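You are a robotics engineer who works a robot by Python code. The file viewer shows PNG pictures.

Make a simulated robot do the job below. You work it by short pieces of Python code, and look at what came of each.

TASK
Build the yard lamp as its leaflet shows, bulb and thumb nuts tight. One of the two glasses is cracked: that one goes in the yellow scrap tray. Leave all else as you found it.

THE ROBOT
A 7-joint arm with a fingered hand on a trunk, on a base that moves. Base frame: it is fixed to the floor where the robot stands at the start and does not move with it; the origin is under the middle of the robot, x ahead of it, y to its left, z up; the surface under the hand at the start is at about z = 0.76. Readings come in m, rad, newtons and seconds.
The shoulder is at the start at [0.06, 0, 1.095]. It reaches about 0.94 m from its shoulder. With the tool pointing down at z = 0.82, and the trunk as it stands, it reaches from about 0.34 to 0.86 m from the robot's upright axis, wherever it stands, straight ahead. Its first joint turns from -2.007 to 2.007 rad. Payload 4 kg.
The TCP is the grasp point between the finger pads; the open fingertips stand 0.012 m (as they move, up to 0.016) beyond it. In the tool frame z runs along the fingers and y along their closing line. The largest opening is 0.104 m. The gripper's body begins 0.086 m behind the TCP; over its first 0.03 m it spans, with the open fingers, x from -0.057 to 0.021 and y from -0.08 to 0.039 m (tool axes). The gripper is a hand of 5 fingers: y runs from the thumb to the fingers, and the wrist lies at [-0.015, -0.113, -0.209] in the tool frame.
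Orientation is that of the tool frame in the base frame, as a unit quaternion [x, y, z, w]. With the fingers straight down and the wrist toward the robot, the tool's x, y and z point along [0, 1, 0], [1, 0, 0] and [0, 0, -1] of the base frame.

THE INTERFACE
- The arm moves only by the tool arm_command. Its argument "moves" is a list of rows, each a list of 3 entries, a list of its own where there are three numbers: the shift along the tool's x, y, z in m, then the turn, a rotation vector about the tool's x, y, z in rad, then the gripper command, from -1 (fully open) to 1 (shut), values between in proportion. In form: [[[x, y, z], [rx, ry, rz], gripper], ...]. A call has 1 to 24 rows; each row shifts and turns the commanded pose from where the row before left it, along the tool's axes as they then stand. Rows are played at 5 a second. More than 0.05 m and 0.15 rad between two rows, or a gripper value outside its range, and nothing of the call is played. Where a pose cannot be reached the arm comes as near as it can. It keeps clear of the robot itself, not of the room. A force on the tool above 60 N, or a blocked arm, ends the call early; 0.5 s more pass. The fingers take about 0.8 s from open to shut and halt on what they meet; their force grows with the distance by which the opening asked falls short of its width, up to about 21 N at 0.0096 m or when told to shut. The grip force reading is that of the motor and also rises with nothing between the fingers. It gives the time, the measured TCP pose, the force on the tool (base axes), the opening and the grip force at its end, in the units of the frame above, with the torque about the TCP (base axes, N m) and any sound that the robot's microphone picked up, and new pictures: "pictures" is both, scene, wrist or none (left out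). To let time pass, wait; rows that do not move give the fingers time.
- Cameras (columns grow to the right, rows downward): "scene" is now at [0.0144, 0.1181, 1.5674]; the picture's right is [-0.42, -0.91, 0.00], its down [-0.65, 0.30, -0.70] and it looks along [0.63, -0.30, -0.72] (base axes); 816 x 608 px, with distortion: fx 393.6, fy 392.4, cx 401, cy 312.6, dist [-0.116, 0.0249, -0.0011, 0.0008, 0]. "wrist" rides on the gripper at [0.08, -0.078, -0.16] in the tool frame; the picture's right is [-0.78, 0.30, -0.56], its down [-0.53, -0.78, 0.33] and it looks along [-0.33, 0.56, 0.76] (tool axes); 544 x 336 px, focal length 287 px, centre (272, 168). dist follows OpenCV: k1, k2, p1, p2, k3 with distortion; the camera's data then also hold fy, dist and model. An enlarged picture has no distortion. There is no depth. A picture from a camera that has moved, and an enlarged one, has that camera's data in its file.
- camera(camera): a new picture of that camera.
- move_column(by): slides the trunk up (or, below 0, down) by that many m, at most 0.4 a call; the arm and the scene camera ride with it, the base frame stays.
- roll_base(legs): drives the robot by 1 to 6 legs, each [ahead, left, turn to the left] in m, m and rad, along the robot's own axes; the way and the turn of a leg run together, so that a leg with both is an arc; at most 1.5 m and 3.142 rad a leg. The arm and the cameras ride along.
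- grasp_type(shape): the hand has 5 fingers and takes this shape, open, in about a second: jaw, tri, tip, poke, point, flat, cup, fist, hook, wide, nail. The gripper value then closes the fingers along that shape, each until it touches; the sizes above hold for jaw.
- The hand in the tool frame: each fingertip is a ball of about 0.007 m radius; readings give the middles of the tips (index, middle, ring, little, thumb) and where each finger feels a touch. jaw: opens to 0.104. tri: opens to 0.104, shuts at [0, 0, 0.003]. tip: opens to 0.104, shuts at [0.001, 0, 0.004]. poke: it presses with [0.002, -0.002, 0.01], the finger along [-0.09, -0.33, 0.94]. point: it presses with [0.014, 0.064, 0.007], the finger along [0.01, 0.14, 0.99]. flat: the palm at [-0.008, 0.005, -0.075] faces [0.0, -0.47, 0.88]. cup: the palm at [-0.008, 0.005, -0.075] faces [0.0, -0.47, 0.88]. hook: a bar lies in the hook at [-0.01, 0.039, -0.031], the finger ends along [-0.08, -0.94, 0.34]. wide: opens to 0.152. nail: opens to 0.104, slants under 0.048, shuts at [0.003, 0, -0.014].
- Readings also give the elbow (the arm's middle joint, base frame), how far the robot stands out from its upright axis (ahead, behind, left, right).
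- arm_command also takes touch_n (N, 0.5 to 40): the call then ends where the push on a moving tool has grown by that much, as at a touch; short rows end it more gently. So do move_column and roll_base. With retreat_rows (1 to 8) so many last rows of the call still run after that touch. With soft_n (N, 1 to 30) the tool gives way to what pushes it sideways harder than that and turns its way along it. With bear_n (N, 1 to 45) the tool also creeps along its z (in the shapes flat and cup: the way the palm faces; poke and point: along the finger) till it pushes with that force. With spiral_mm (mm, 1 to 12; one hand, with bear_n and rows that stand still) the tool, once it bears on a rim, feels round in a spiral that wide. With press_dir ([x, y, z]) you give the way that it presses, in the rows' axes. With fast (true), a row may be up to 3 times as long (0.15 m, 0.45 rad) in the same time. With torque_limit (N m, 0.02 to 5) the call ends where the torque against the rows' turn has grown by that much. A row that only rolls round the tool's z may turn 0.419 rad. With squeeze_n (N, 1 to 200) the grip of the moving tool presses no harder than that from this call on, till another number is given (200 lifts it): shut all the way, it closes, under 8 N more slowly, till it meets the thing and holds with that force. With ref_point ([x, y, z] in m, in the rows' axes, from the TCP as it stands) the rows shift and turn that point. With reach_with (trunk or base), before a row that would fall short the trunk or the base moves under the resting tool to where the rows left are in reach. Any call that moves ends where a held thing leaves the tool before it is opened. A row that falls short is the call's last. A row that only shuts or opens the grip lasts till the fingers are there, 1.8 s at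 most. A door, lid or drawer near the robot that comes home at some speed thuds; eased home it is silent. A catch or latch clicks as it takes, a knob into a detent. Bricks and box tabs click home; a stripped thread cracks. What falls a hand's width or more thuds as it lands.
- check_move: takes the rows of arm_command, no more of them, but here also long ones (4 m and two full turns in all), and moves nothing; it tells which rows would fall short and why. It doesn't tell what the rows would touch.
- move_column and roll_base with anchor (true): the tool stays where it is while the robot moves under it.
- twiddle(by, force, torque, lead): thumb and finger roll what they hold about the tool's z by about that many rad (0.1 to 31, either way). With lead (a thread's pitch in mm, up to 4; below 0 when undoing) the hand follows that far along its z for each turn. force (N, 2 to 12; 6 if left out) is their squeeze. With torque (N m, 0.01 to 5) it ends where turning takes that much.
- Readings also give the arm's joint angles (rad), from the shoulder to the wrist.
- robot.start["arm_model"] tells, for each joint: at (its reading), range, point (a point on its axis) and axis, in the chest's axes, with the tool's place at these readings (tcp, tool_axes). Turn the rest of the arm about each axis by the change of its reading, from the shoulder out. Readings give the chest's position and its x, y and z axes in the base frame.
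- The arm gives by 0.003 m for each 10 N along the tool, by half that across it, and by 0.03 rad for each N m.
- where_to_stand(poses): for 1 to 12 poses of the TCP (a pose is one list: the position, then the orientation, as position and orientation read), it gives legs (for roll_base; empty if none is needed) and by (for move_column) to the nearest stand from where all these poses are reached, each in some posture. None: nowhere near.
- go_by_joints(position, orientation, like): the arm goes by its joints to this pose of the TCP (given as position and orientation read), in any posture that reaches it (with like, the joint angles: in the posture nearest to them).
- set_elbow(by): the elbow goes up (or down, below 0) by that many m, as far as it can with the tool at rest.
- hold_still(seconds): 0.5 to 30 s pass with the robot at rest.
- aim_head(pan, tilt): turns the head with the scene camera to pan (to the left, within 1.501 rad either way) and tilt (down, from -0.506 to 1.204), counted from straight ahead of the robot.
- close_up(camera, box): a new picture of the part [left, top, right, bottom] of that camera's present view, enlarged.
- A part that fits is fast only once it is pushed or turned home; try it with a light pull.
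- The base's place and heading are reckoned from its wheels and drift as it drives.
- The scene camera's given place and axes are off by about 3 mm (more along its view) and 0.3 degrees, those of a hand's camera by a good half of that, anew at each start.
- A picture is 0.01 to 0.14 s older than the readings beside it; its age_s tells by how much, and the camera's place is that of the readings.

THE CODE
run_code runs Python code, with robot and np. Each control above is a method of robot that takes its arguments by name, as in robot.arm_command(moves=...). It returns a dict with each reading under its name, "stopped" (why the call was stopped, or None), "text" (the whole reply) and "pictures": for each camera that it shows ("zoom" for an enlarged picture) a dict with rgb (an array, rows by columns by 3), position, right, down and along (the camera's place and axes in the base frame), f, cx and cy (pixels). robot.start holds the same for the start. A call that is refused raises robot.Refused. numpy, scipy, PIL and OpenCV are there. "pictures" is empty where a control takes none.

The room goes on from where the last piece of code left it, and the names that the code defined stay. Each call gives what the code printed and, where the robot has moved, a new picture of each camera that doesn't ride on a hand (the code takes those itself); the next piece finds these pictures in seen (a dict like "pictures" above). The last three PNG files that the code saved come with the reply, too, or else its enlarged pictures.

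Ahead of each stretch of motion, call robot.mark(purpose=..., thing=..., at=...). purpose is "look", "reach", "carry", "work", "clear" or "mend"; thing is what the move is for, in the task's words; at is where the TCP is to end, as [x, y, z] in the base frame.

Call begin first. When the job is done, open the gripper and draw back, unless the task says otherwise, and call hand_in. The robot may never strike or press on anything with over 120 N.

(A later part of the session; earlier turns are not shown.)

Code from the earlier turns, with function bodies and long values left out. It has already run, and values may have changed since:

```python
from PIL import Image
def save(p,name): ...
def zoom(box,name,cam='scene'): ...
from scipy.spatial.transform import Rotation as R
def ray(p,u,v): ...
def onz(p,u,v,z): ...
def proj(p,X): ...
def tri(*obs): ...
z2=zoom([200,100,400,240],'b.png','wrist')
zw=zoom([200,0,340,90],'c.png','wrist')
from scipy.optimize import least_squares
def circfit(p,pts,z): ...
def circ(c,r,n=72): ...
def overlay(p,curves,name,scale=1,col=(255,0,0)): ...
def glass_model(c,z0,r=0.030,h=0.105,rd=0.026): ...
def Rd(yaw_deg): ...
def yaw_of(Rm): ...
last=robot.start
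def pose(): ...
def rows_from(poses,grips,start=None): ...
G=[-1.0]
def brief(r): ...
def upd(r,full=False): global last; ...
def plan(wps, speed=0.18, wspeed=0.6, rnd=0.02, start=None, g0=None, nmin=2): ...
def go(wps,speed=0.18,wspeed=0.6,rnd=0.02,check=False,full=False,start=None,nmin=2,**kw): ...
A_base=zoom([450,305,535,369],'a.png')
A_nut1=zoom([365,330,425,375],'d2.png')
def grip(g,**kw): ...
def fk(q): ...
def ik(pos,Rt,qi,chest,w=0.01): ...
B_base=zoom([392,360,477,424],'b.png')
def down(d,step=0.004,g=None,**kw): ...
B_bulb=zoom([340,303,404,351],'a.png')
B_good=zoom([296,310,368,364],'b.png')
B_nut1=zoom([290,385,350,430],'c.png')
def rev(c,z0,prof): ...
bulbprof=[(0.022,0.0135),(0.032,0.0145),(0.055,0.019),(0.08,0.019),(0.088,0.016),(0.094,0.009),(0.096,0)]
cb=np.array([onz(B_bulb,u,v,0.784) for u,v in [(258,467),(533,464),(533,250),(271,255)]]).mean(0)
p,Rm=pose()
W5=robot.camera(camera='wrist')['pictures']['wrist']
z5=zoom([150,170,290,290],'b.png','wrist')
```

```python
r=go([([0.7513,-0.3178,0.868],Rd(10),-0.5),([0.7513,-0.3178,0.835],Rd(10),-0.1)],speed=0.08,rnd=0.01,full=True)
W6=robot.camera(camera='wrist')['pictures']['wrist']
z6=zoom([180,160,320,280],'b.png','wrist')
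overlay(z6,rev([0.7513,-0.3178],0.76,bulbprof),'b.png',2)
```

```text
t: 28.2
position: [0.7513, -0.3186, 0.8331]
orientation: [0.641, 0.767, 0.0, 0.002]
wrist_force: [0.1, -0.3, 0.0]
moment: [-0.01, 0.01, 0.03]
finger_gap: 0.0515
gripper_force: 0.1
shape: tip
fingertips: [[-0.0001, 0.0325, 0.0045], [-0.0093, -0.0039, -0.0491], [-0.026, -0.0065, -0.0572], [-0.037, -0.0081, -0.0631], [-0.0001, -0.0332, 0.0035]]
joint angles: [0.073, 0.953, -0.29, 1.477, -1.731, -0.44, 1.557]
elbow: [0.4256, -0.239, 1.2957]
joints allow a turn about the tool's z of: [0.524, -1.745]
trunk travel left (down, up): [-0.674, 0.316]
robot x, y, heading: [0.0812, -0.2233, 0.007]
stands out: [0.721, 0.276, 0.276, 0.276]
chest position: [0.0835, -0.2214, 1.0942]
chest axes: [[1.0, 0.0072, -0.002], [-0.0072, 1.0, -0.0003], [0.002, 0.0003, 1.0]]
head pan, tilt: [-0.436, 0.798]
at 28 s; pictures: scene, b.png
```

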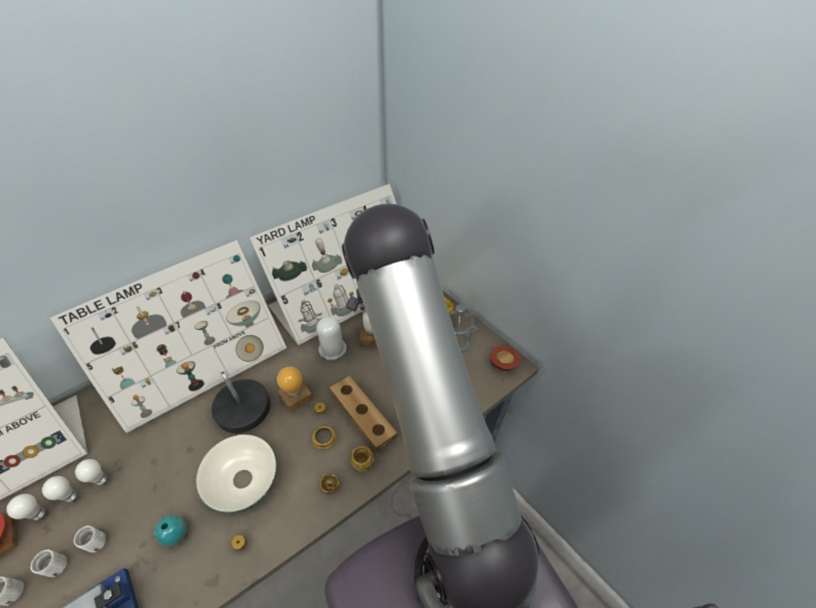

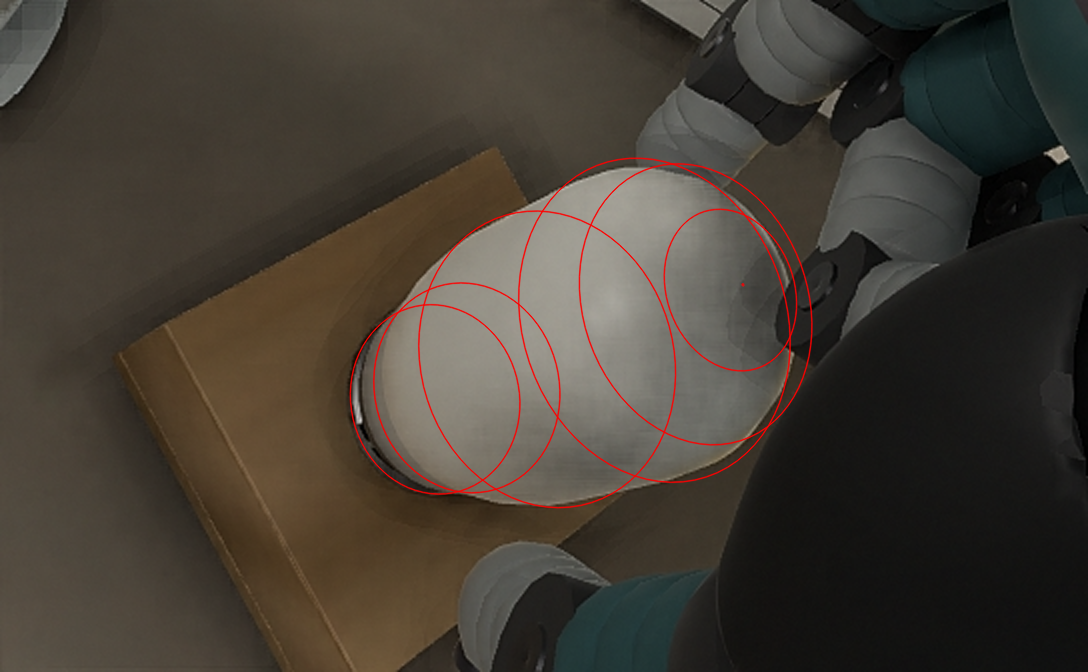

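```python
def tips_world(r=None):
    r=r or last
    return np.array(r['position'])+R.from_quat(r['orientation']).apply(np.array(r['fingertips']))
def sphere_sil(p,c,rad):
    d=np.array(c)-np.array(p['position']);L=np.linalg.norm(d);d/=L
    a=np.cross(d,[0,0,1.]);a/=np.linalg.norm(a);b=np.cross(d,a);t=np.linspace(0,2*np.pi,49)
    return np.array(c)-d*rad**2/L+rad*np.sqrt(1-rad**2/L**2)*(np.outer(np.cos(t),a)+np.outer(np.sin(t),b))
R6=last
tw=tips_world()
z6a=zoom([225,240,305,300],'a.png','wrist'); overlay(z6a,[sphere_sil(z6a,tw[4],0.007),tw[4:5]],'a.png',2)
z6b=zoom([245,150,325,210],'b.png','wrist'); overlay(z6b,[sphere_sil(z6b,tw[0],0.007),tw[0:1]],'b.png',2)
# triangulate block corners over hand-camera views
print(tri((z5,112,161),(z6,83,162)),tri((z5,265,80),(z6,249,73)),tri((z5,96,173),(z6,58,178)))
print(tri((z5,112,161),(z6,83,162),(zw,295,182)),tri((z5,96,173),(z6,58,178),(zw,269,214)))
```

```text
(array([ 0.7354, -0.2801,  0.7819]), [0.0007584122802811735, 0.00075841228028115]) (array([ 0.7924, -0.3047,  0.778 ]), [0.0003950645815388479, 0.00039506458153886707]) (array([ 0.7368, -0.2809,  0.7548]), [0.0006139580993038233, 0.0006139580993040208])
(array([ 0.7352, -0.2793,  0.7824]), [0.0002823834644505782, 0.0014449469195062527, 0.0014255375576143572]) (array([ 0.7357, -0.2799,  0.7587]), [0.00032667137583649187, 0.0011687859215857217, 0.0011704173778616692])
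at 28 s; pictures: a.png, b.png
```

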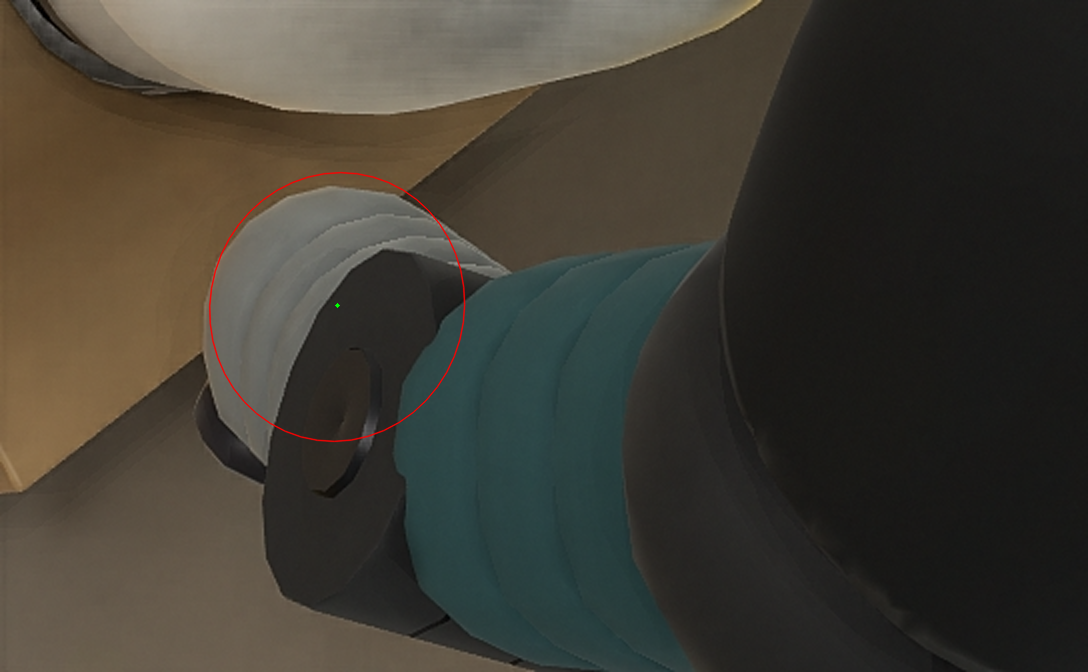

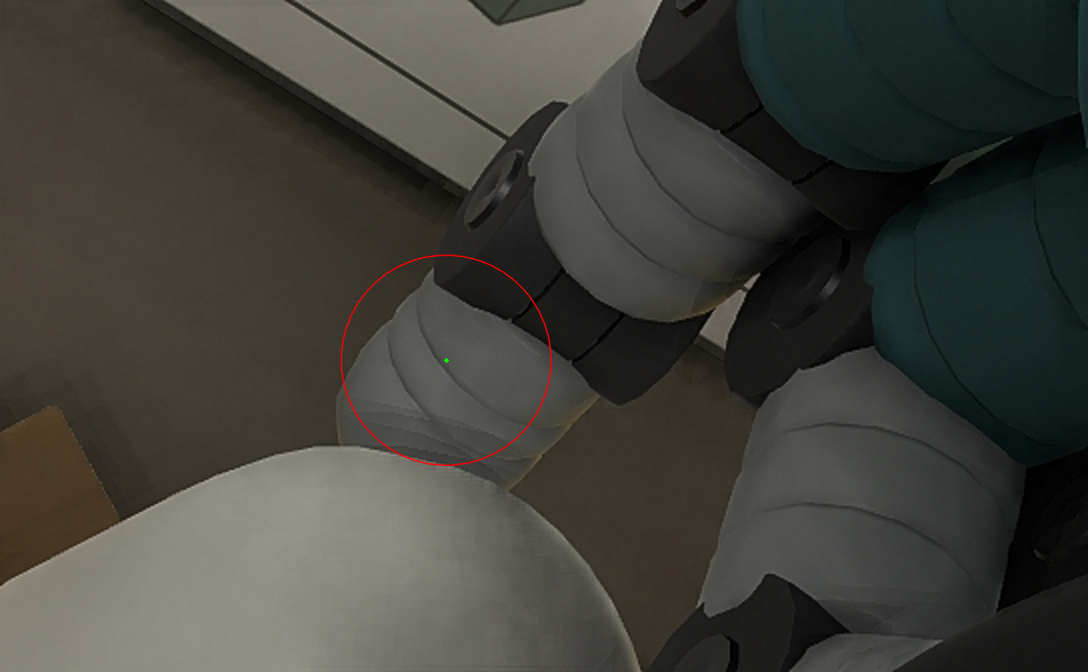

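```python
r=grip(1.0,squeeze_n=9)
z7=zoom([180,160,320,280],'b.png','wrist')
R7=last
overlay(z7,rev([0.7513,-0.3178],0.76,bulbprof),'b.png',2)
```

```text
t: 30.0
position: [0.7513, -0.3187, 0.8331]
orientation: [0.641, 0.767, 0.0, 0.002]
wrist_force: [0.4, 0.5, -0.4]
mean force: [-0.07, -0.03, 0.13]
moment: [0.02, 0.02, -0.01]
finger_gap: 0.0302
gripper_force: 8.3
shape: tip
fingertips: [[0.001, 0.0214, 0.0036], [-0.0087, -0.0036, -0.0513], [-0.0255, -0.0075, -0.0598], [-0.0354, -0.0066, -0.0658], [0.0002, -0.0236, 0.0026]]
touch: [[0.0007, 0.0159, 0.0044], -, -, -, [0.0022, -0.0188, 0.0036]]
joint angles: [0.073, 0.953, -0.29, 1.477, -1.731, -0.44, 1.557]
elbow: [0.4256, -0.239, 1.2957]
joints allow a turn about the tool's z of: [0.524, -1.745]
trunk travel left (down, up): [-0.674, 0.316]
robot x, y, heading: [0.0812, -0.2233, 0.007]
stands out: [0.714, 0.276, 0.276, 0.276]
chest position: [0.0835, -0.2214, 1.0942]
chest axes: [[1.0, 0.0072, -0.002], [-0.0072, 1.0, -0.0003], [0.002, 0.0003, 1.0]]
head pan, tilt: [-0.436, 0.798]
at 30 s; pictures: scene, b.png
```

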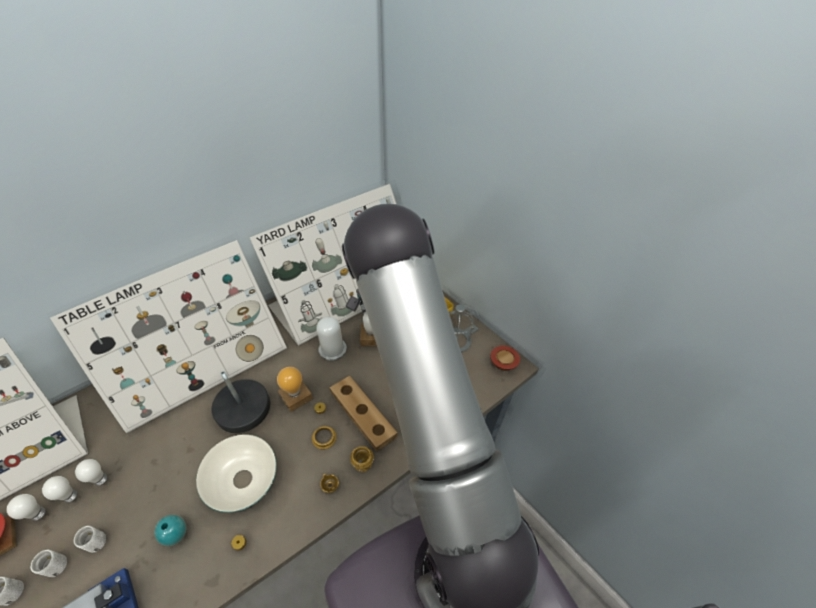

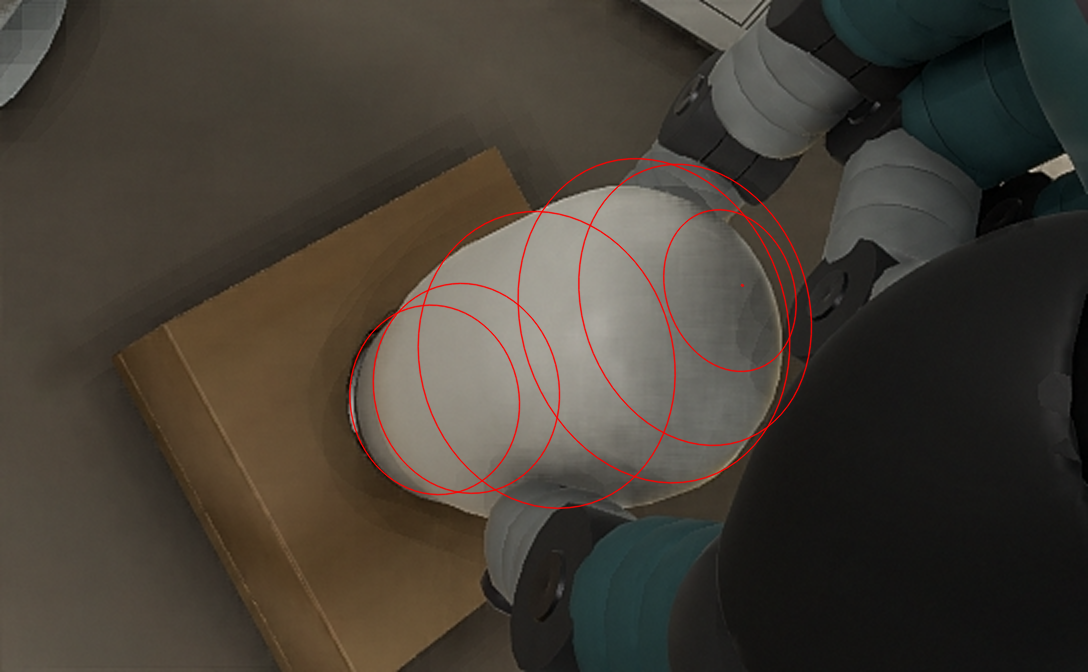

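```python
robot.mark(purpose='carry',thing='bulb to the socket of the base',at=[0.516,-0.3755,0.872])
p,Rm=pose()
r=go([([p[0],p[1],0.885],Rd(10)),([0.72,-0.33,0.93],Rd(14)),([0.54,-0.371,0.935],Rd(38)),([0.516,-0.3755,0.912],Rd(40))],speed=0.15,rnd=0.015,full=True,pictures='wrist')
W8=r['pictures']['wrist'];R8=last
overlay(W8,[circ([0.516,-0.3755,0.82],0.019)],'a.png',2)
z8=zoom([130,150,330,320],'b.png','wrist')
```

```text
t: 33.2
position: [0.516, -0.3741, 0.9139]
orientation: [0.425, 0.905, 0.001, -0.003]
wrist_force: [1.0, 1.3, -0.5]
moment: [0.01, -0.01, -0.01]
finger_gap: 0.029
gripper_force: 8.7
shape: tip
fingertips: [[-0.0004, 0.0197, 0.0041], [-0.0097, -0.0036, -0.0578], [-0.0244, -0.0043, -0.0644], [-0.0367, -0.0062, -0.0712], [0.0002, -0.0236, 0.0026]]
touch: [[0.0, 0.0159, 0.0036], -, -, -, [0.0027, -0.0193, 0.0032]]
joint angles: [0.349, 0.531, -0.4, 1.99, -1.983, -0.934, 0.904]
elbow: [0.3106, -0.282, 1.3944]
joints allow a turn about the tool's z of: [4.887, -4.887]
trunk travel left (down, up): [-0.674, 0.316]
robot x, y, heading: [0.0812, -0.2233, 0.007]
stands out: [0.491, 0.276, 0.276, 0.293]
chest position: [0.0831, -0.2219, 1.0936]
chest axes: [[1.0, 0.0072, -0.0012], [-0.0072, 1.0, 0.0001], [0.0012, -0.0001, 1.0]]
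head pan, tilt: [-0.436, 0.798]
at 33 s; pictures: scene, a.png, b.png
```

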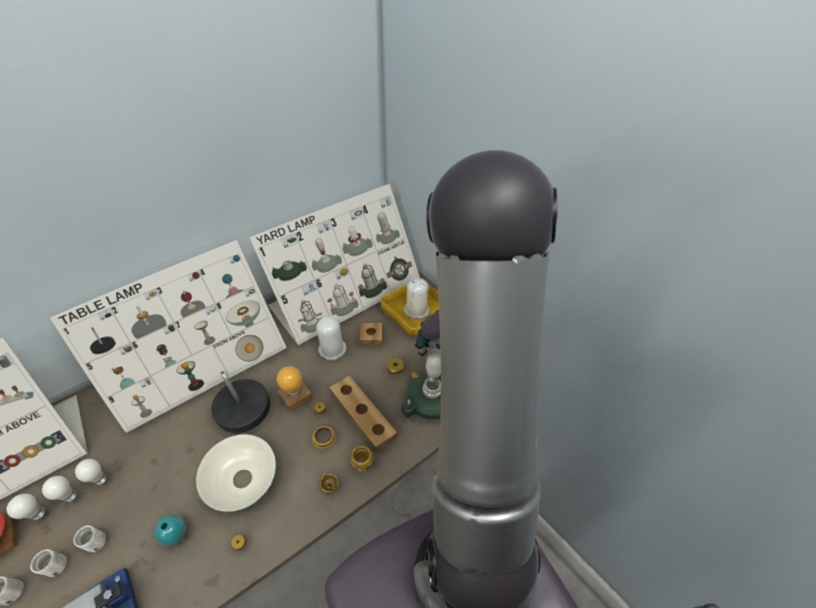

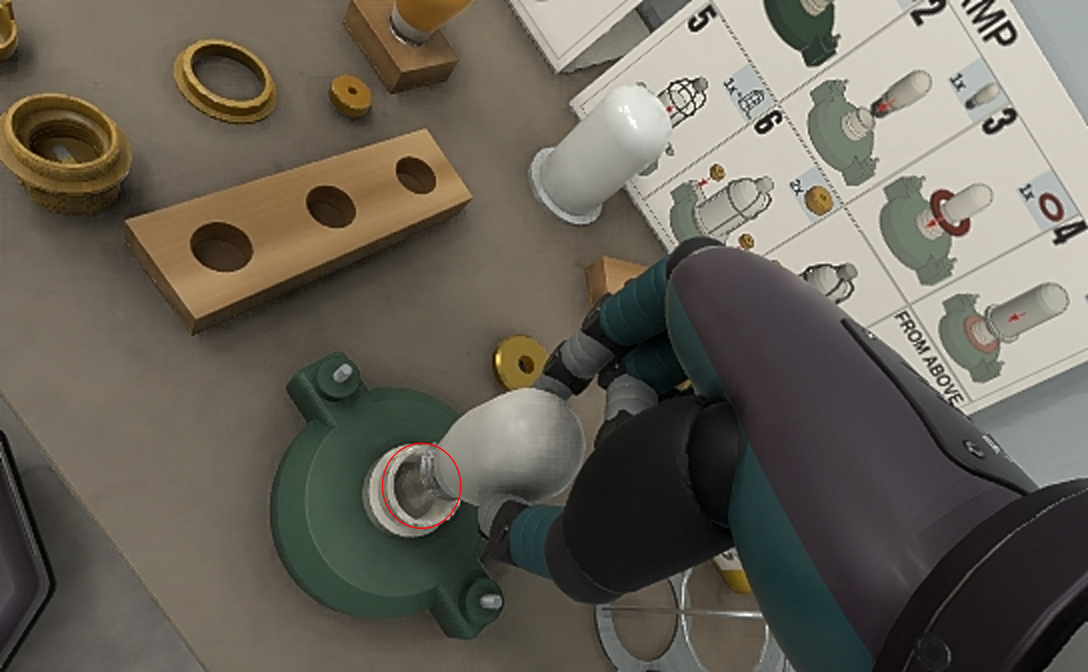

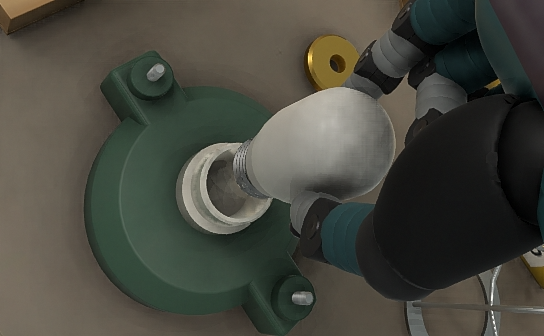

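```python
s8=zoom([390,345,470,420],'a.png')
z8b=zoom([175,200,265,280],'b.png','wrist'); overlay(z8b,[],'b.png',2)
z8L=zoom([135,165,205,215],'c1.png','wrist'); z8R=zoom([205,275,275,325],'c2.png','wrist')
Image.fromarray(np.hstack([z8L['rgb'],z8R['rgb']])).save('c.png')
Image.open('a.png').save('a.png');Image.open('b.png').save('b.png');Image.open('c.png').save('c.png')
```

```text
at 33 s; pictures: a.png, b.png, c.png
```

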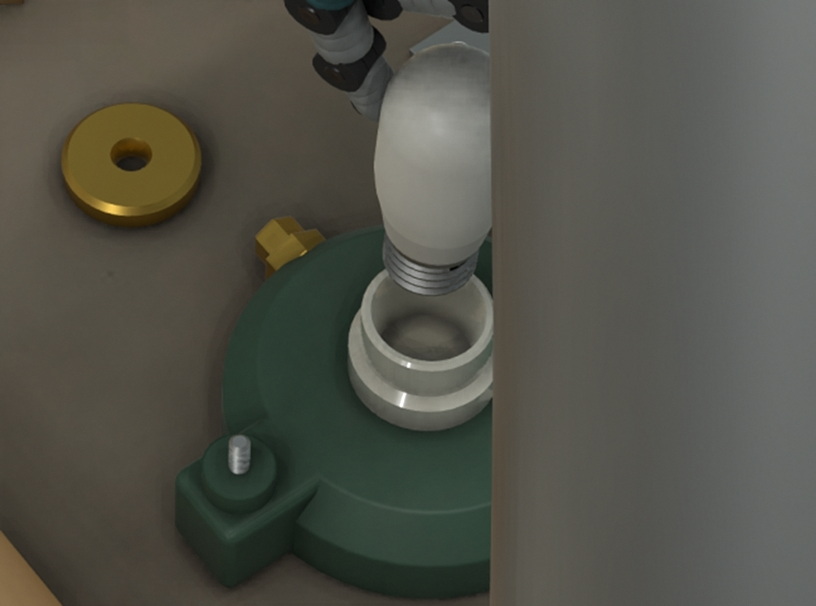

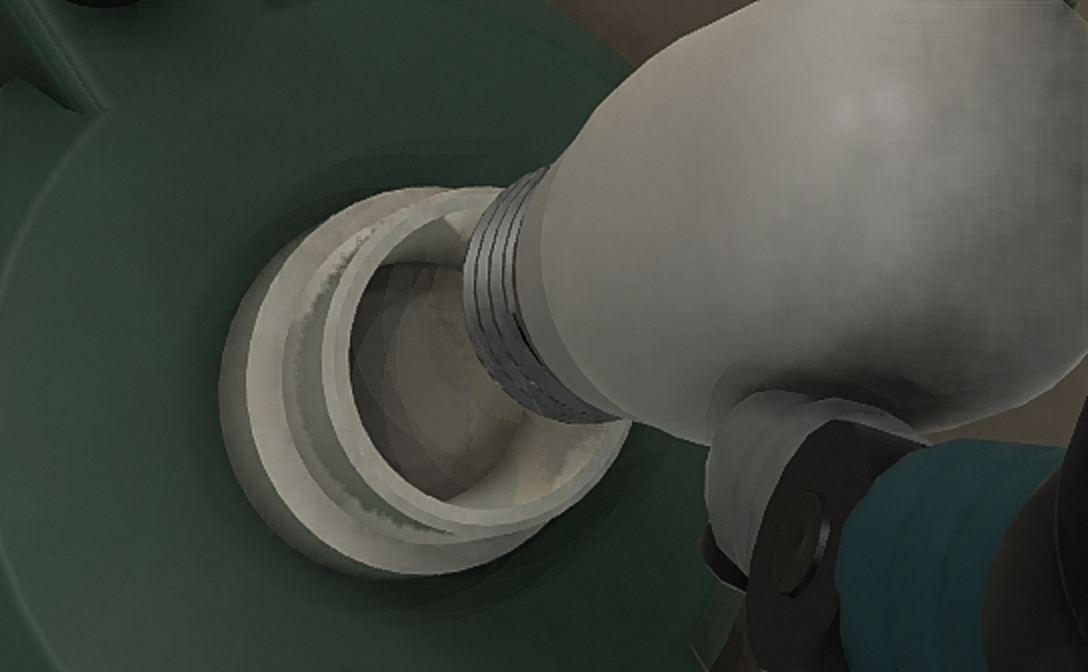

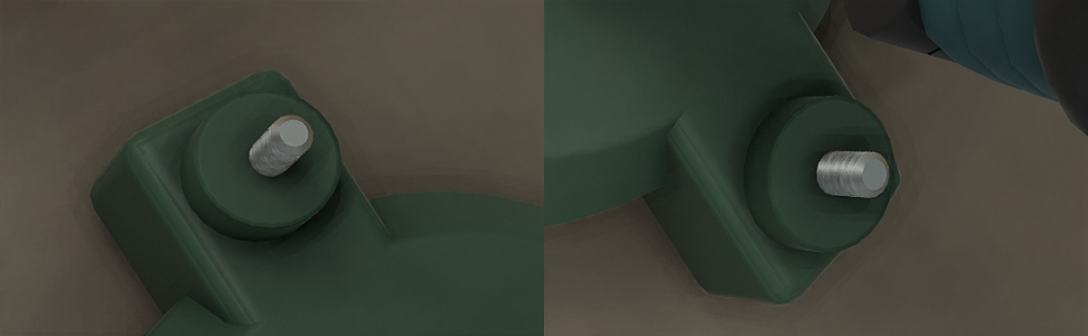

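```python
h=lambda pts:[((u+.5)/2-.5,(v+.5)/2-.5) for u,v in pts]
rim_w=h([(322,365),(333,295),(365,240),(410,204),(465,188),(340,440),(380,498),(440,531),(500,535),(560,513),(605,471),(630,425)])
rim_s=[(362,310),(368,287),(385,270),(368,340),(395,363),(435,371),(470,360),(490,340)]
for z in (0.815,0.82,0.825): print(z,circfit(z8b,rim_w,z),circfit(s8,rim_s,z))
cap_w=h([(463,290),(470,240),(492,200),(520,178),(470,340),(495,385),(535,413),(580,423)])
cap_s=[(383,258),(390,277),(407,290),(432,295),(457,288),(472,274)]
for z in (0.845,0.85,0.855): print(z,circfit(z8b,cap_w,z),circfit(s8,cap_s,z))
for z in (0.812,0.815,0.818):
    a,b=onz(z8L,293,133,z),onz(z8R,874-544,175,z); print(z,a,b,np.linalg.norm(a-b),(a+b)/2, onz(s8,239,441,z), onz(B_base,598,108,z),np.linalg.norm(onz(s8,239,441,z)-onz(B_base,598,108,z)))
print(tri((z8L,293,133),(z2,163,120)),tri((z8R,330,175),(z2,341,209)))
print(tri((z8L,293,133),(s8,239,441)),tri((z8R,330,175),(B_base,598,108)))
print(tri((A_base,232,355),(s8,239,441)),tri((A_base,579,144),(B_base,598,108)))
```

```text
0.815 (array([ 0.5199, -0.3771,  0.019 ]), np.float64(0.00017398950752500406)) (array([ 0.5239, -0.3787,  0.0191]), np.float64(0.0003530055409539483))
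0.82 (array([ 0.5177, -0.3768,  0.0186]), np.float64(0.0001706358164148998)) (array([ 0.5211, -0.3768,  0.0189]), np.float64(0.00035065655560568773))
0.825 (array([ 0.5155, -0.3765,  0.0183]), np.float64(0.0001672821253027902)) (array([ 0.5182, -0.375 ,  0.0188]), np.float64(0.000348307570267891))
0.845 (array([ 0.5189, -0.3737,  0.0132]), np.float64(0.00021551359763196526)) (array([ 0.5237, -0.3769,  0.0129]), np.float64(0.00016352497255742518))
0.85 (array([ 0.5164, -0.3735,  0.0129]), np.float64(0.00021081626547355195)) (array([ 0.5207, -0.375 ,  0.0128]), np.float64(0.0001623915864332713))
0.855 (array([ 0.5139, -0.3732,  0.0126]), np.float64(0.0002061189333334417)) (array([ 0.5177, -0.3731,  0.0128]), np.float64(0.00016125820030277703))
0.812 [ 0.5066 -0.3126  0.812 ] [ 0.5314 -0.4415  0.812 ] 0.13128262102862906 [ 0.519  -0.3771  0.812 ] [ 0.5105 -0.3127  0.812 ] [ 0.5356 -0.4439  0.812 ] 0.13357881230363325
0.815 [ 0.5055 -0.3132  0.815 ] [ 0.53   -0.4406  0.815 ] 0.12978167642845423 [ 0.5177 -0.3769  0.815 ] [ 0.5089 -0.3118  0.815 ] [ 0.5338 -0.4425  0.815 ] 0.13304054142337157
0.818 [ 0.5043 -0.3138  0.818 ] [ 0.5285 -0.4397  0.818 ] 0.12828073182827937 [ 0.5164 -0.3768  0.818 ] [ 0.5072 -0.311   0.818 ] [ 0.5321 -0.4412  0.818 ] 0.13250227063285558
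(array([ 0.51  , -0.311 ,  0.8027]), [0.0002790941087338617, 0.0002790941087337146]) (array([ 0.5385, -0.4465,  0.7962]), [0.0005212506069313802, 0.0005212506069314711])
(array([ 0.5075, -0.3124,  0.8142]), [0.0016808844987194365, 0.0016808844987192808]) (array([ 0.5222, -0.4346,  0.8333]), [0.0010549712522777484, 0.0010549712522777087])
(array([ 0.5094, -0.3126,  0.8126]), [0.0007257470234738547, 0.0007257470234738427]) (array([ 0.5342, -0.4437,  0.8127]), [0.0008976122044891435, 0.0008976122044891781])
at 33 s; pictures: none, as the robot has not moved
```

```python
z8c=zoom([200,180,310,265],'a.png','wrist'); overlay(z8c,[],'a.png',2)
def sil_res(p,pts,base,axis,prof):
    hs=np.array([a for a,b in prof]);rs=np.array([b for a,b in prof])
    hh=np.linspace(hs[0],hs[-1],240);rr=np.interp(hh,hs,rs)
    out=[]
    for u,v in pts:
        o,d=ray(p,u,v)
        t=((base+np.outer(hh,axis)-o)@axis)/(d@axis)
        X=o+np.outer(t,d)-(base+np.outer(hh,axis))
        out.append((np.linalg.norm(X,axis=1)-rr).min())
    return np.array(out)
o6=h([(400,303),(430,268),(470,232),(530,202),(580,178),(635,166),(690,174),(745,215),(780,272),(790,380),(765,422),(720,461),(670,479),(600,497),(540,505),(490,501),(450,490)])
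oB=[(385,89),(345,96),(312,122),(294,165),(293,200),(300,265),(312,308),(332,358),(425,97),(455,121),(473,160),(479,220),(479,272),(470,315),(461,352)]
def mkprof(a):
    r,hc,H,h0=a
    pr=[(0.022,0.0135),(0.030,0.0137),(0.030+0.55*(h0-0.03),0.0137+0.72*(r-0.0137)),(h0,r)]
    for t in np.linspace(0,np.pi/2,12): pr.append((hc+(H-hc)*np.sin(t),r*np.cos(t)))
    return pr
def f(a):
    pr=mkprof(a[:4])
    return np.r_[sil_res(z6,o6,np.array([a[4],a[5],a[8]]),np.array([0,0,1.]),pr),sil_res(B_bulb,oB,np.array([a[6],a[7],0.762]),np.array([0,0,1.]),pr),0.05*(a[8]-0.758)]*1000
s=least_squares(f,[0.0185,0.077,0.094,0.055,0.7513,-0.3178,0.7587,-0.3196,0.758],x_scale=0.001,diff_step=1e-4);print(s.x,s.fun.round(2))
bprof=mkprof(s.x[:4]);bfit=s.x
```

```text
[ 0.0186  0.0791  0.0937  0.0534  0.752  -0.3182  0.7585 -0.3194  0.7569] [ 0.02 -0.01  0.33  0.16 -0.05 -0.15  0.05 -0.38 -0.36  0.77  0.2  -0.07
 -0.09  0.15 -0.07 -0.25 -0.29  0.02  0.28 -0.24 -0.47  0.09  0.   -0.05
  0.33  0.12 -0.23 -0.22  0.17  0.13  0.13 -0.25 -0.05]
at 33 s; pictures: a.png
```

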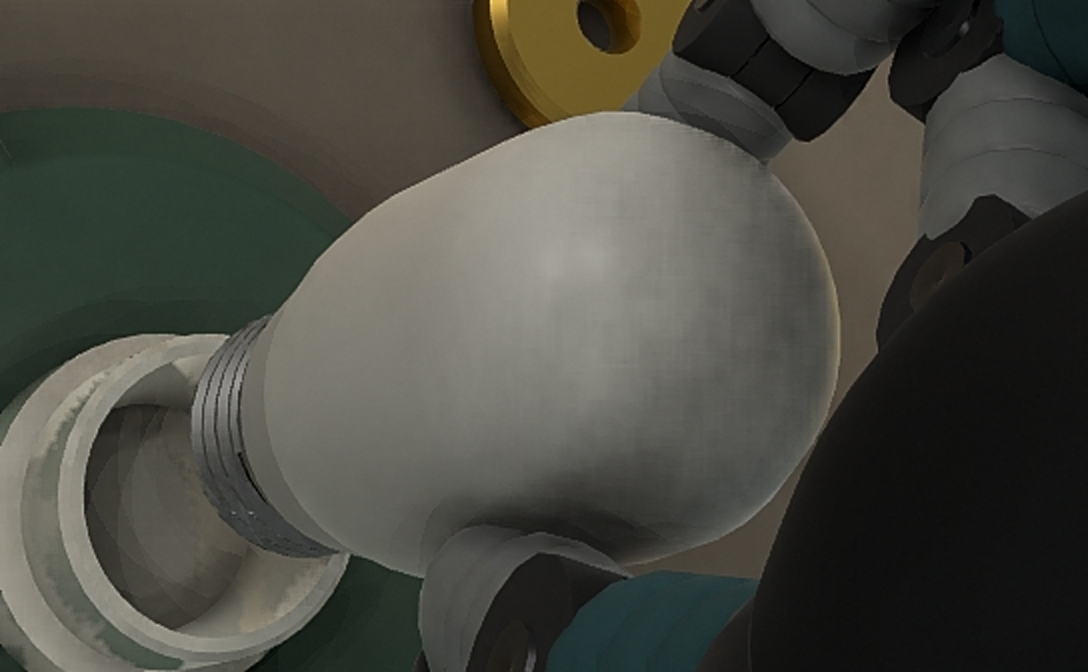

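```python
o8=h([(272,314),(315,262),(365,212),(440,171),(530,129),(590,113),(650,115),(720,137),(775,175),(820,240),(839,310),(833,395),(805,450),(765,505),(720,538),(640,563),(400,571),(355,555)])
oS=[(450,44),(420,52),(395,75),(381,110),(375,160),(376,190),(384,228),(480,50)]
prof2=[(0.010,0.013),(0.021,0.013)]+bprof
z0=bfit[8]+(0.9139-0.8331)
def f(a):
    ax=np.array([a[2],a[3],1]);ax/=np.linalg.norm(ax)
    c=np.array([a[0],a[1],z0+0.073]);b=c-0.073*ax
    return np.r_[sil_res(z8c,o8,b,ax,prof2),sil_res(z8b,cap_w,b,ax,[(a[7],0.013)]+prof2[1:]),sil_res(s8,oS,b+a[4:7],ax,prof2),sil_res(s8,cap_s,b+a[4:7],ax,[(a[7],0.013)]+prof2[1:]),0.1*(a[4:7]-[0.005,-0.001,0.003]),0.1*(a[7]-0.007)]*1000
s=least_squares(f,[0.514,-0.376,0.01,0.01,0.005,-0.001,0.003,0.007],x_scale=[.001,.001,.02,.02,.001,.001,.001,.001]);print(s.x,s.fun.round(2),z0)
bl=s.x
```

```text
[ 0.5141 -0.3744 -0.0588 -0.0123  0.0036 -0.0017  0.0019  0.0098] [-0.09 -0.03  0.19  0.04 -0.13 -0.35 -0.48 -0.24  0.18  0.36  0.3   0.08
 -0.51 -0.33 -0.25 -0.07 -0.03  0.26 -0.22  0.04  0.22  0.06 -0.04  0.14
  0.02 -0.04  0.19 -0.09 -0.4   0.25 -0.08  0.19 -0.09 -0.02 -0.24  0.26
  0.14 -0.16 -0.25  0.12 -0.14 -0.07 -0.11  0.28] 0.837714628539458
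at 33 s; pictures: none, as the robot has not moved
```

```python
ax=np.array([bl[2],bl[3],1]);ax/=np.linalg.norm(ax)
def align(a,b=np.array([0,0,1.])):
    v=np.cross(a,b);n=np.linalg.norm(v); return R.from_rotvec(v/max(n,1e-9)*np.arctan2(n,a@b))
Rc=align(ax);p,Rm=pose();c=np.array([bl[0],bl[1],z0+0.073])
off=Rc.apply(p-c);SOCK=np.array([0.519,-0.377])
t1=np.array([*SOCK,0.822+0.073])+off
r=go([(t1,Rc*Rm)],speed=0.03,wspeed=0.12,full=True)
z9=zoom([175,200,265,280],'b.png','wrist');R9=last
overlay(z9,[circ([*SOCK,0.817],0.0188),circ([*SOCK,last['position'][2]-off[2]-0.073+0.0098],0.013)],'b.png',2)
s9=zoom([390,345,470,420],'a.png')
```

```text
t: 34.5
position: [0.5206, -0.3769, 0.8988]
orientation: [0.423, 0.906, -0.016, -0.025]
wrist_force: [-0.5, 0.2, 0.0]
moment: [0.0, 0.01, 0.01]
finger_gap: 0.029
gripper_force: 9.0
shape: tip
fingertips: [[-0.0004, 0.0197, 0.0041], [-0.0097, -0.0036, -0.0578], [-0.0244, -0.0043, -0.0644], [-0.0367, -0.0062, -0.0712], [0.0002, -0.0236, 0.0026]]
touch: [[0.0, 0.016, 0.0041], -, -, -, [0.0018, -0.0191, 0.0027]]
joint angles: [0.326, 0.585, -0.403, 1.95, -2.007, -0.918, 0.951]
elbow: [0.3251, -0.2834, 1.3856]
joints allow a turn about the tool's z of: [4.887, -4.887]
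trunk travel left (down, up): [-0.674, 0.316]
robot x, y, heading: [0.0812, -0.2233, 0.007]
stands out: [0.5, 0.276, 0.276, 0.291]
chest position: [0.0832, -0.2219, 1.0936]
chest axes: [[1.0, 0.0072, -0.0014], [-0.0072, 1.0, 0.0001], [0.0014, -0.0001, 1.0]]
head pan, tilt: [-0.436, 0.798]
at 35 s; pictures: scene, b.png, a.png
```

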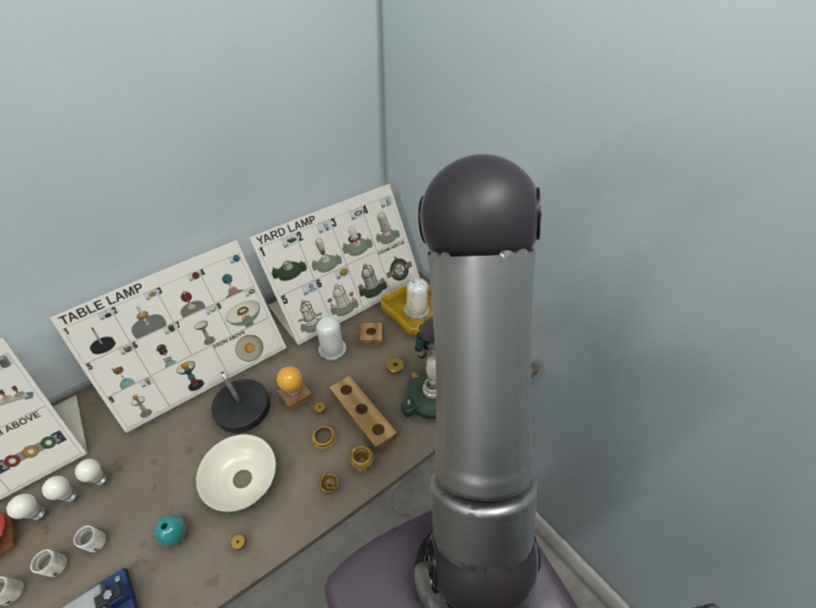

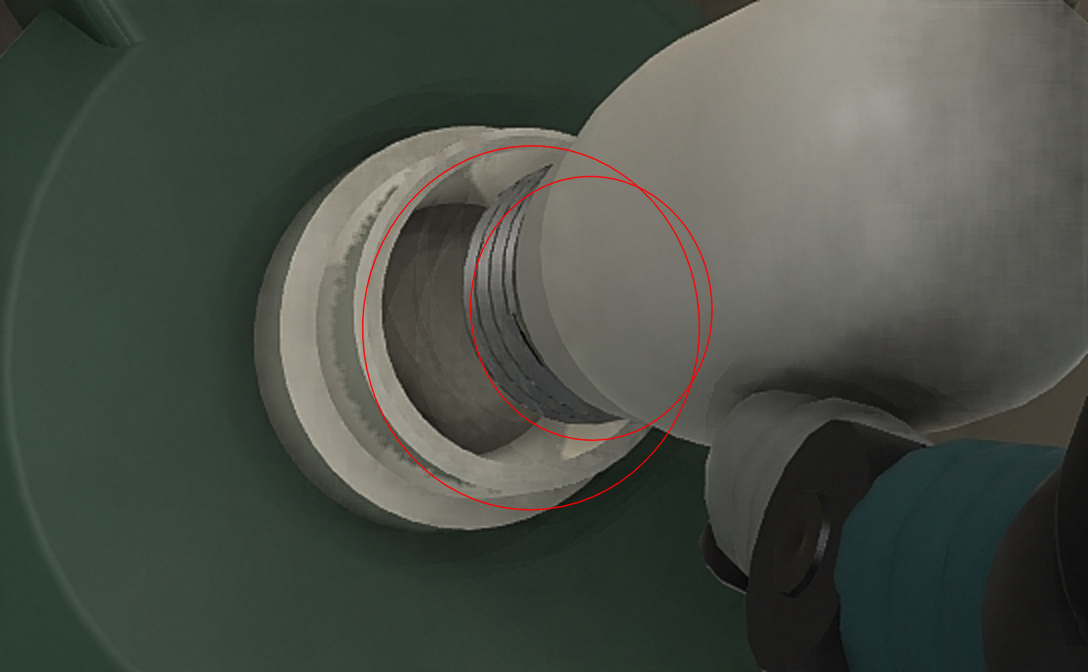

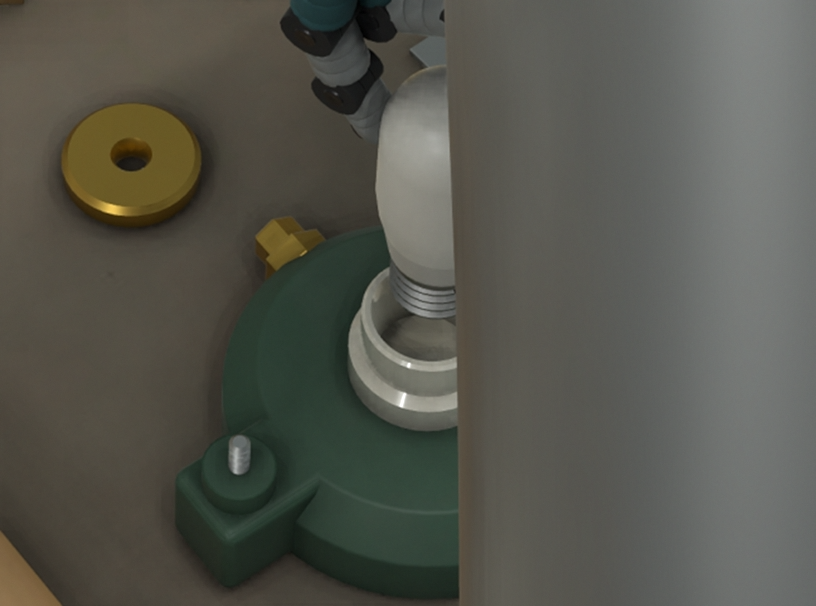

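```python
r=down(0.04,touch_n=2.0)
z10=zoom([175,200,265,280],'b.png','wrist');R10=last
overlay(z10,[circ([*SOCK,0.817],0.0188)],'b.png',2)
s10=zoom([390,345,470,420],'a.png')
```

```text
t: 36.6
position: [0.5217, -0.377, 0.8735]
orientation: [0.425, 0.905, -0.018, -0.024]
wrist_force: [0.4, 0.2, 1.3]
moment: [0.02, -0.01, 0.02]
finger_gap: 0.0298
gripper_force: 9.3
shape: tip
fingertips: [[-0.0004, 0.0197, 0.0041], [-0.0097, -0.0036, -0.0578], [-0.0244, -0.0043, -0.0644], [-0.0367, -0.0062, -0.0712], [0.0002, -0.0236, 0.0026]]
touch: [[-0.0001, 0.0161, 0.004], -, -, -, [0.0018, -0.0183, 0.0021]]
joint angles: [0.342, 0.644, -0.38, 1.95, -1.95, -0.89, 0.885]
elbow: [0.3393, -0.2918, 1.3718]
joints allow a turn about the tool's z of: [4.887, -4.887]
trunk travel left (down, up): [-0.674, 0.316]
robot x, y, heading: [0.0812, -0.2233, 0.007]
stands out: [0.501, 0.276, 0.276, 0.293]
chest position: [0.0832, -0.2219, 1.0936]
chest axes: [[1.0, 0.0071, -0.0013], [-0.0071, 1.0, 0.0001], [0.0013, -0.0001, 1.0]]
head pan, tilt: [-0.436, 0.798]
stopped in row 8: the force on the tool changed by as much as was asked; the commanded pose now lies on the row's line, as far along as the tool got
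at 37 s; pictures: scene, b.png, a.png
```

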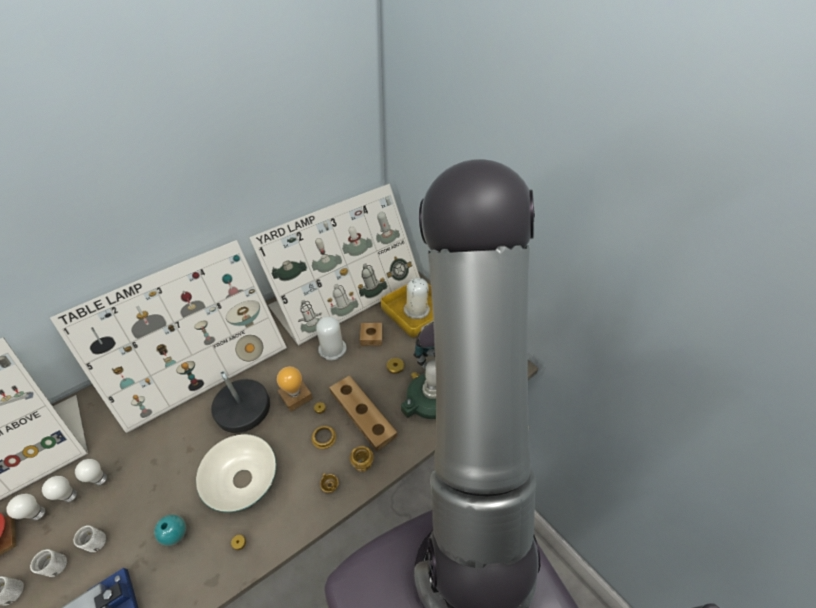

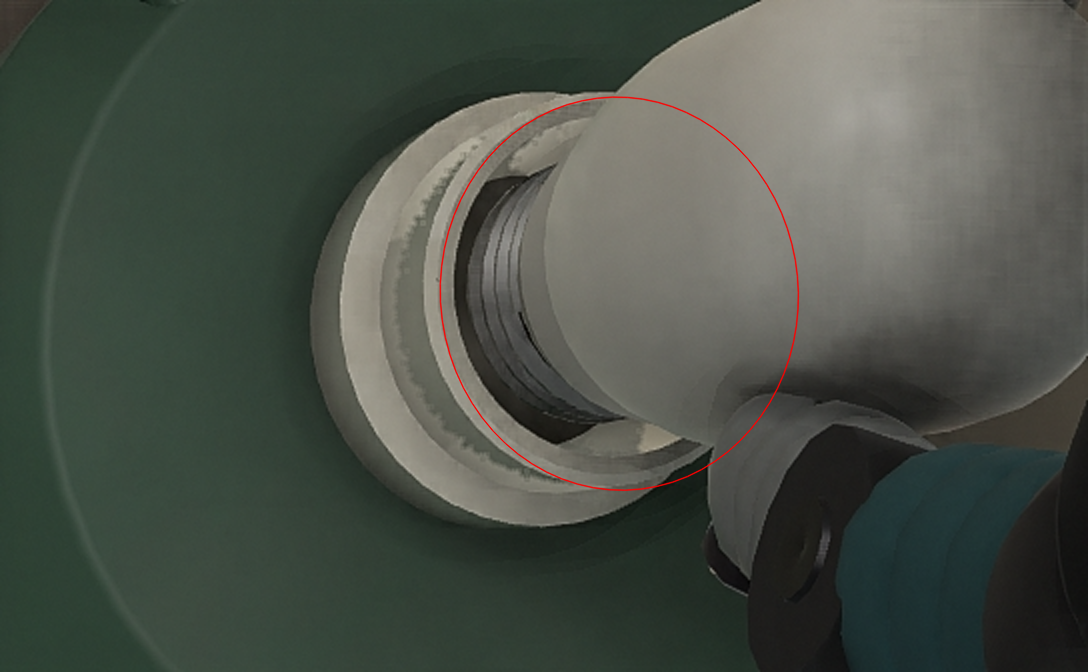

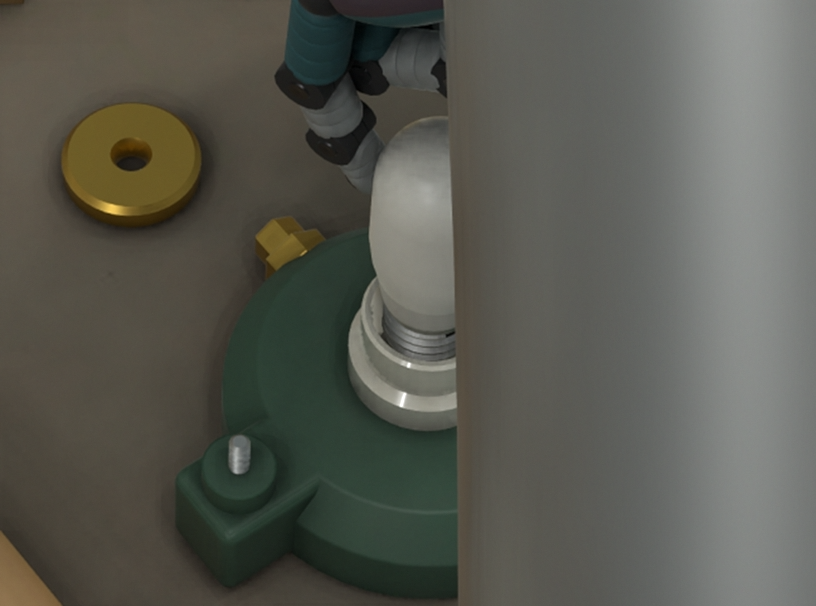

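```python
robot.mark(purpose='work',thing='bulb, screwed into the socket',at=[0.521,-0.377,0.864])
p,Rm=pose()
vz=Rm.inv().apply([0,0,-1.]); refp=Rm.inv().apply(-off)
rows=[[[0,0,0],[float(a) for a in vz*w],1.0] for w in (0.05,0.12,0.149,0.149,0.149,0.149,0.149,0.12,0.05)]
r=upd(robot.arm_command(moves=rows,bear_n=3,press_dir=[float(a) for a in vz],ref_point=[float(a) for a in refp],torque_limit=0.2),True)
z11=zoom([160,170,320,290],'b.png','wrist');R11=last
overlay(z11,[circ([*SOCK,0.817],0.0188)],'b.png',2)
s11=zoom([390,345,470,420],'a.png')
```

```text
t: 39.0
position: [0.519, -0.3778, 0.8743]
orientation: [0.831, 0.555, -0.003, -0.033]
wrist_force: [-1.4, -0.4, 2.8]
moment: [-0.02, 0.03, 0.03]
finger_gap: 0.0302
gripper_force: 8.6
shape: tip
fingertips: [[-0.0004, 0.0197, 0.0041], [-0.0097, -0.0036, -0.0578], [-0.0244, -0.0043, -0.0644], [-0.0367, -0.0062, -0.0712], [-0.0006, -0.0234, 0.0027]]
touch: [[0.0008, 0.0161, 0.0039], -, -, -, [0.001, -0.0198, 0.003]]
joint angles: [0.103, 0.511, -0.415, 2.231, -0.953, -0.281, 1.007]
elbow: [0.3101, -0.2383, 1.4]
joints allow a turn about the tool's z of: [3.84, -5.934]
trunk travel left (down, up): [-0.674, 0.316]
robot x, y, heading: [0.0812, -0.2233, 0.007]
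stands out: [0.485, 0.276, 0.276, 0.276]
chest position: [0.0826, -0.2216, 1.0937]
chest axes: [[1.0, 0.0071, -0.0008], [-0.0071, 1.0, -0.0003], [0.0008, 0.0003, 1.0]]
head pan, tilt: [-0.436, 0.798]
at 39 s; pictures: scene, b.png, a.png
```

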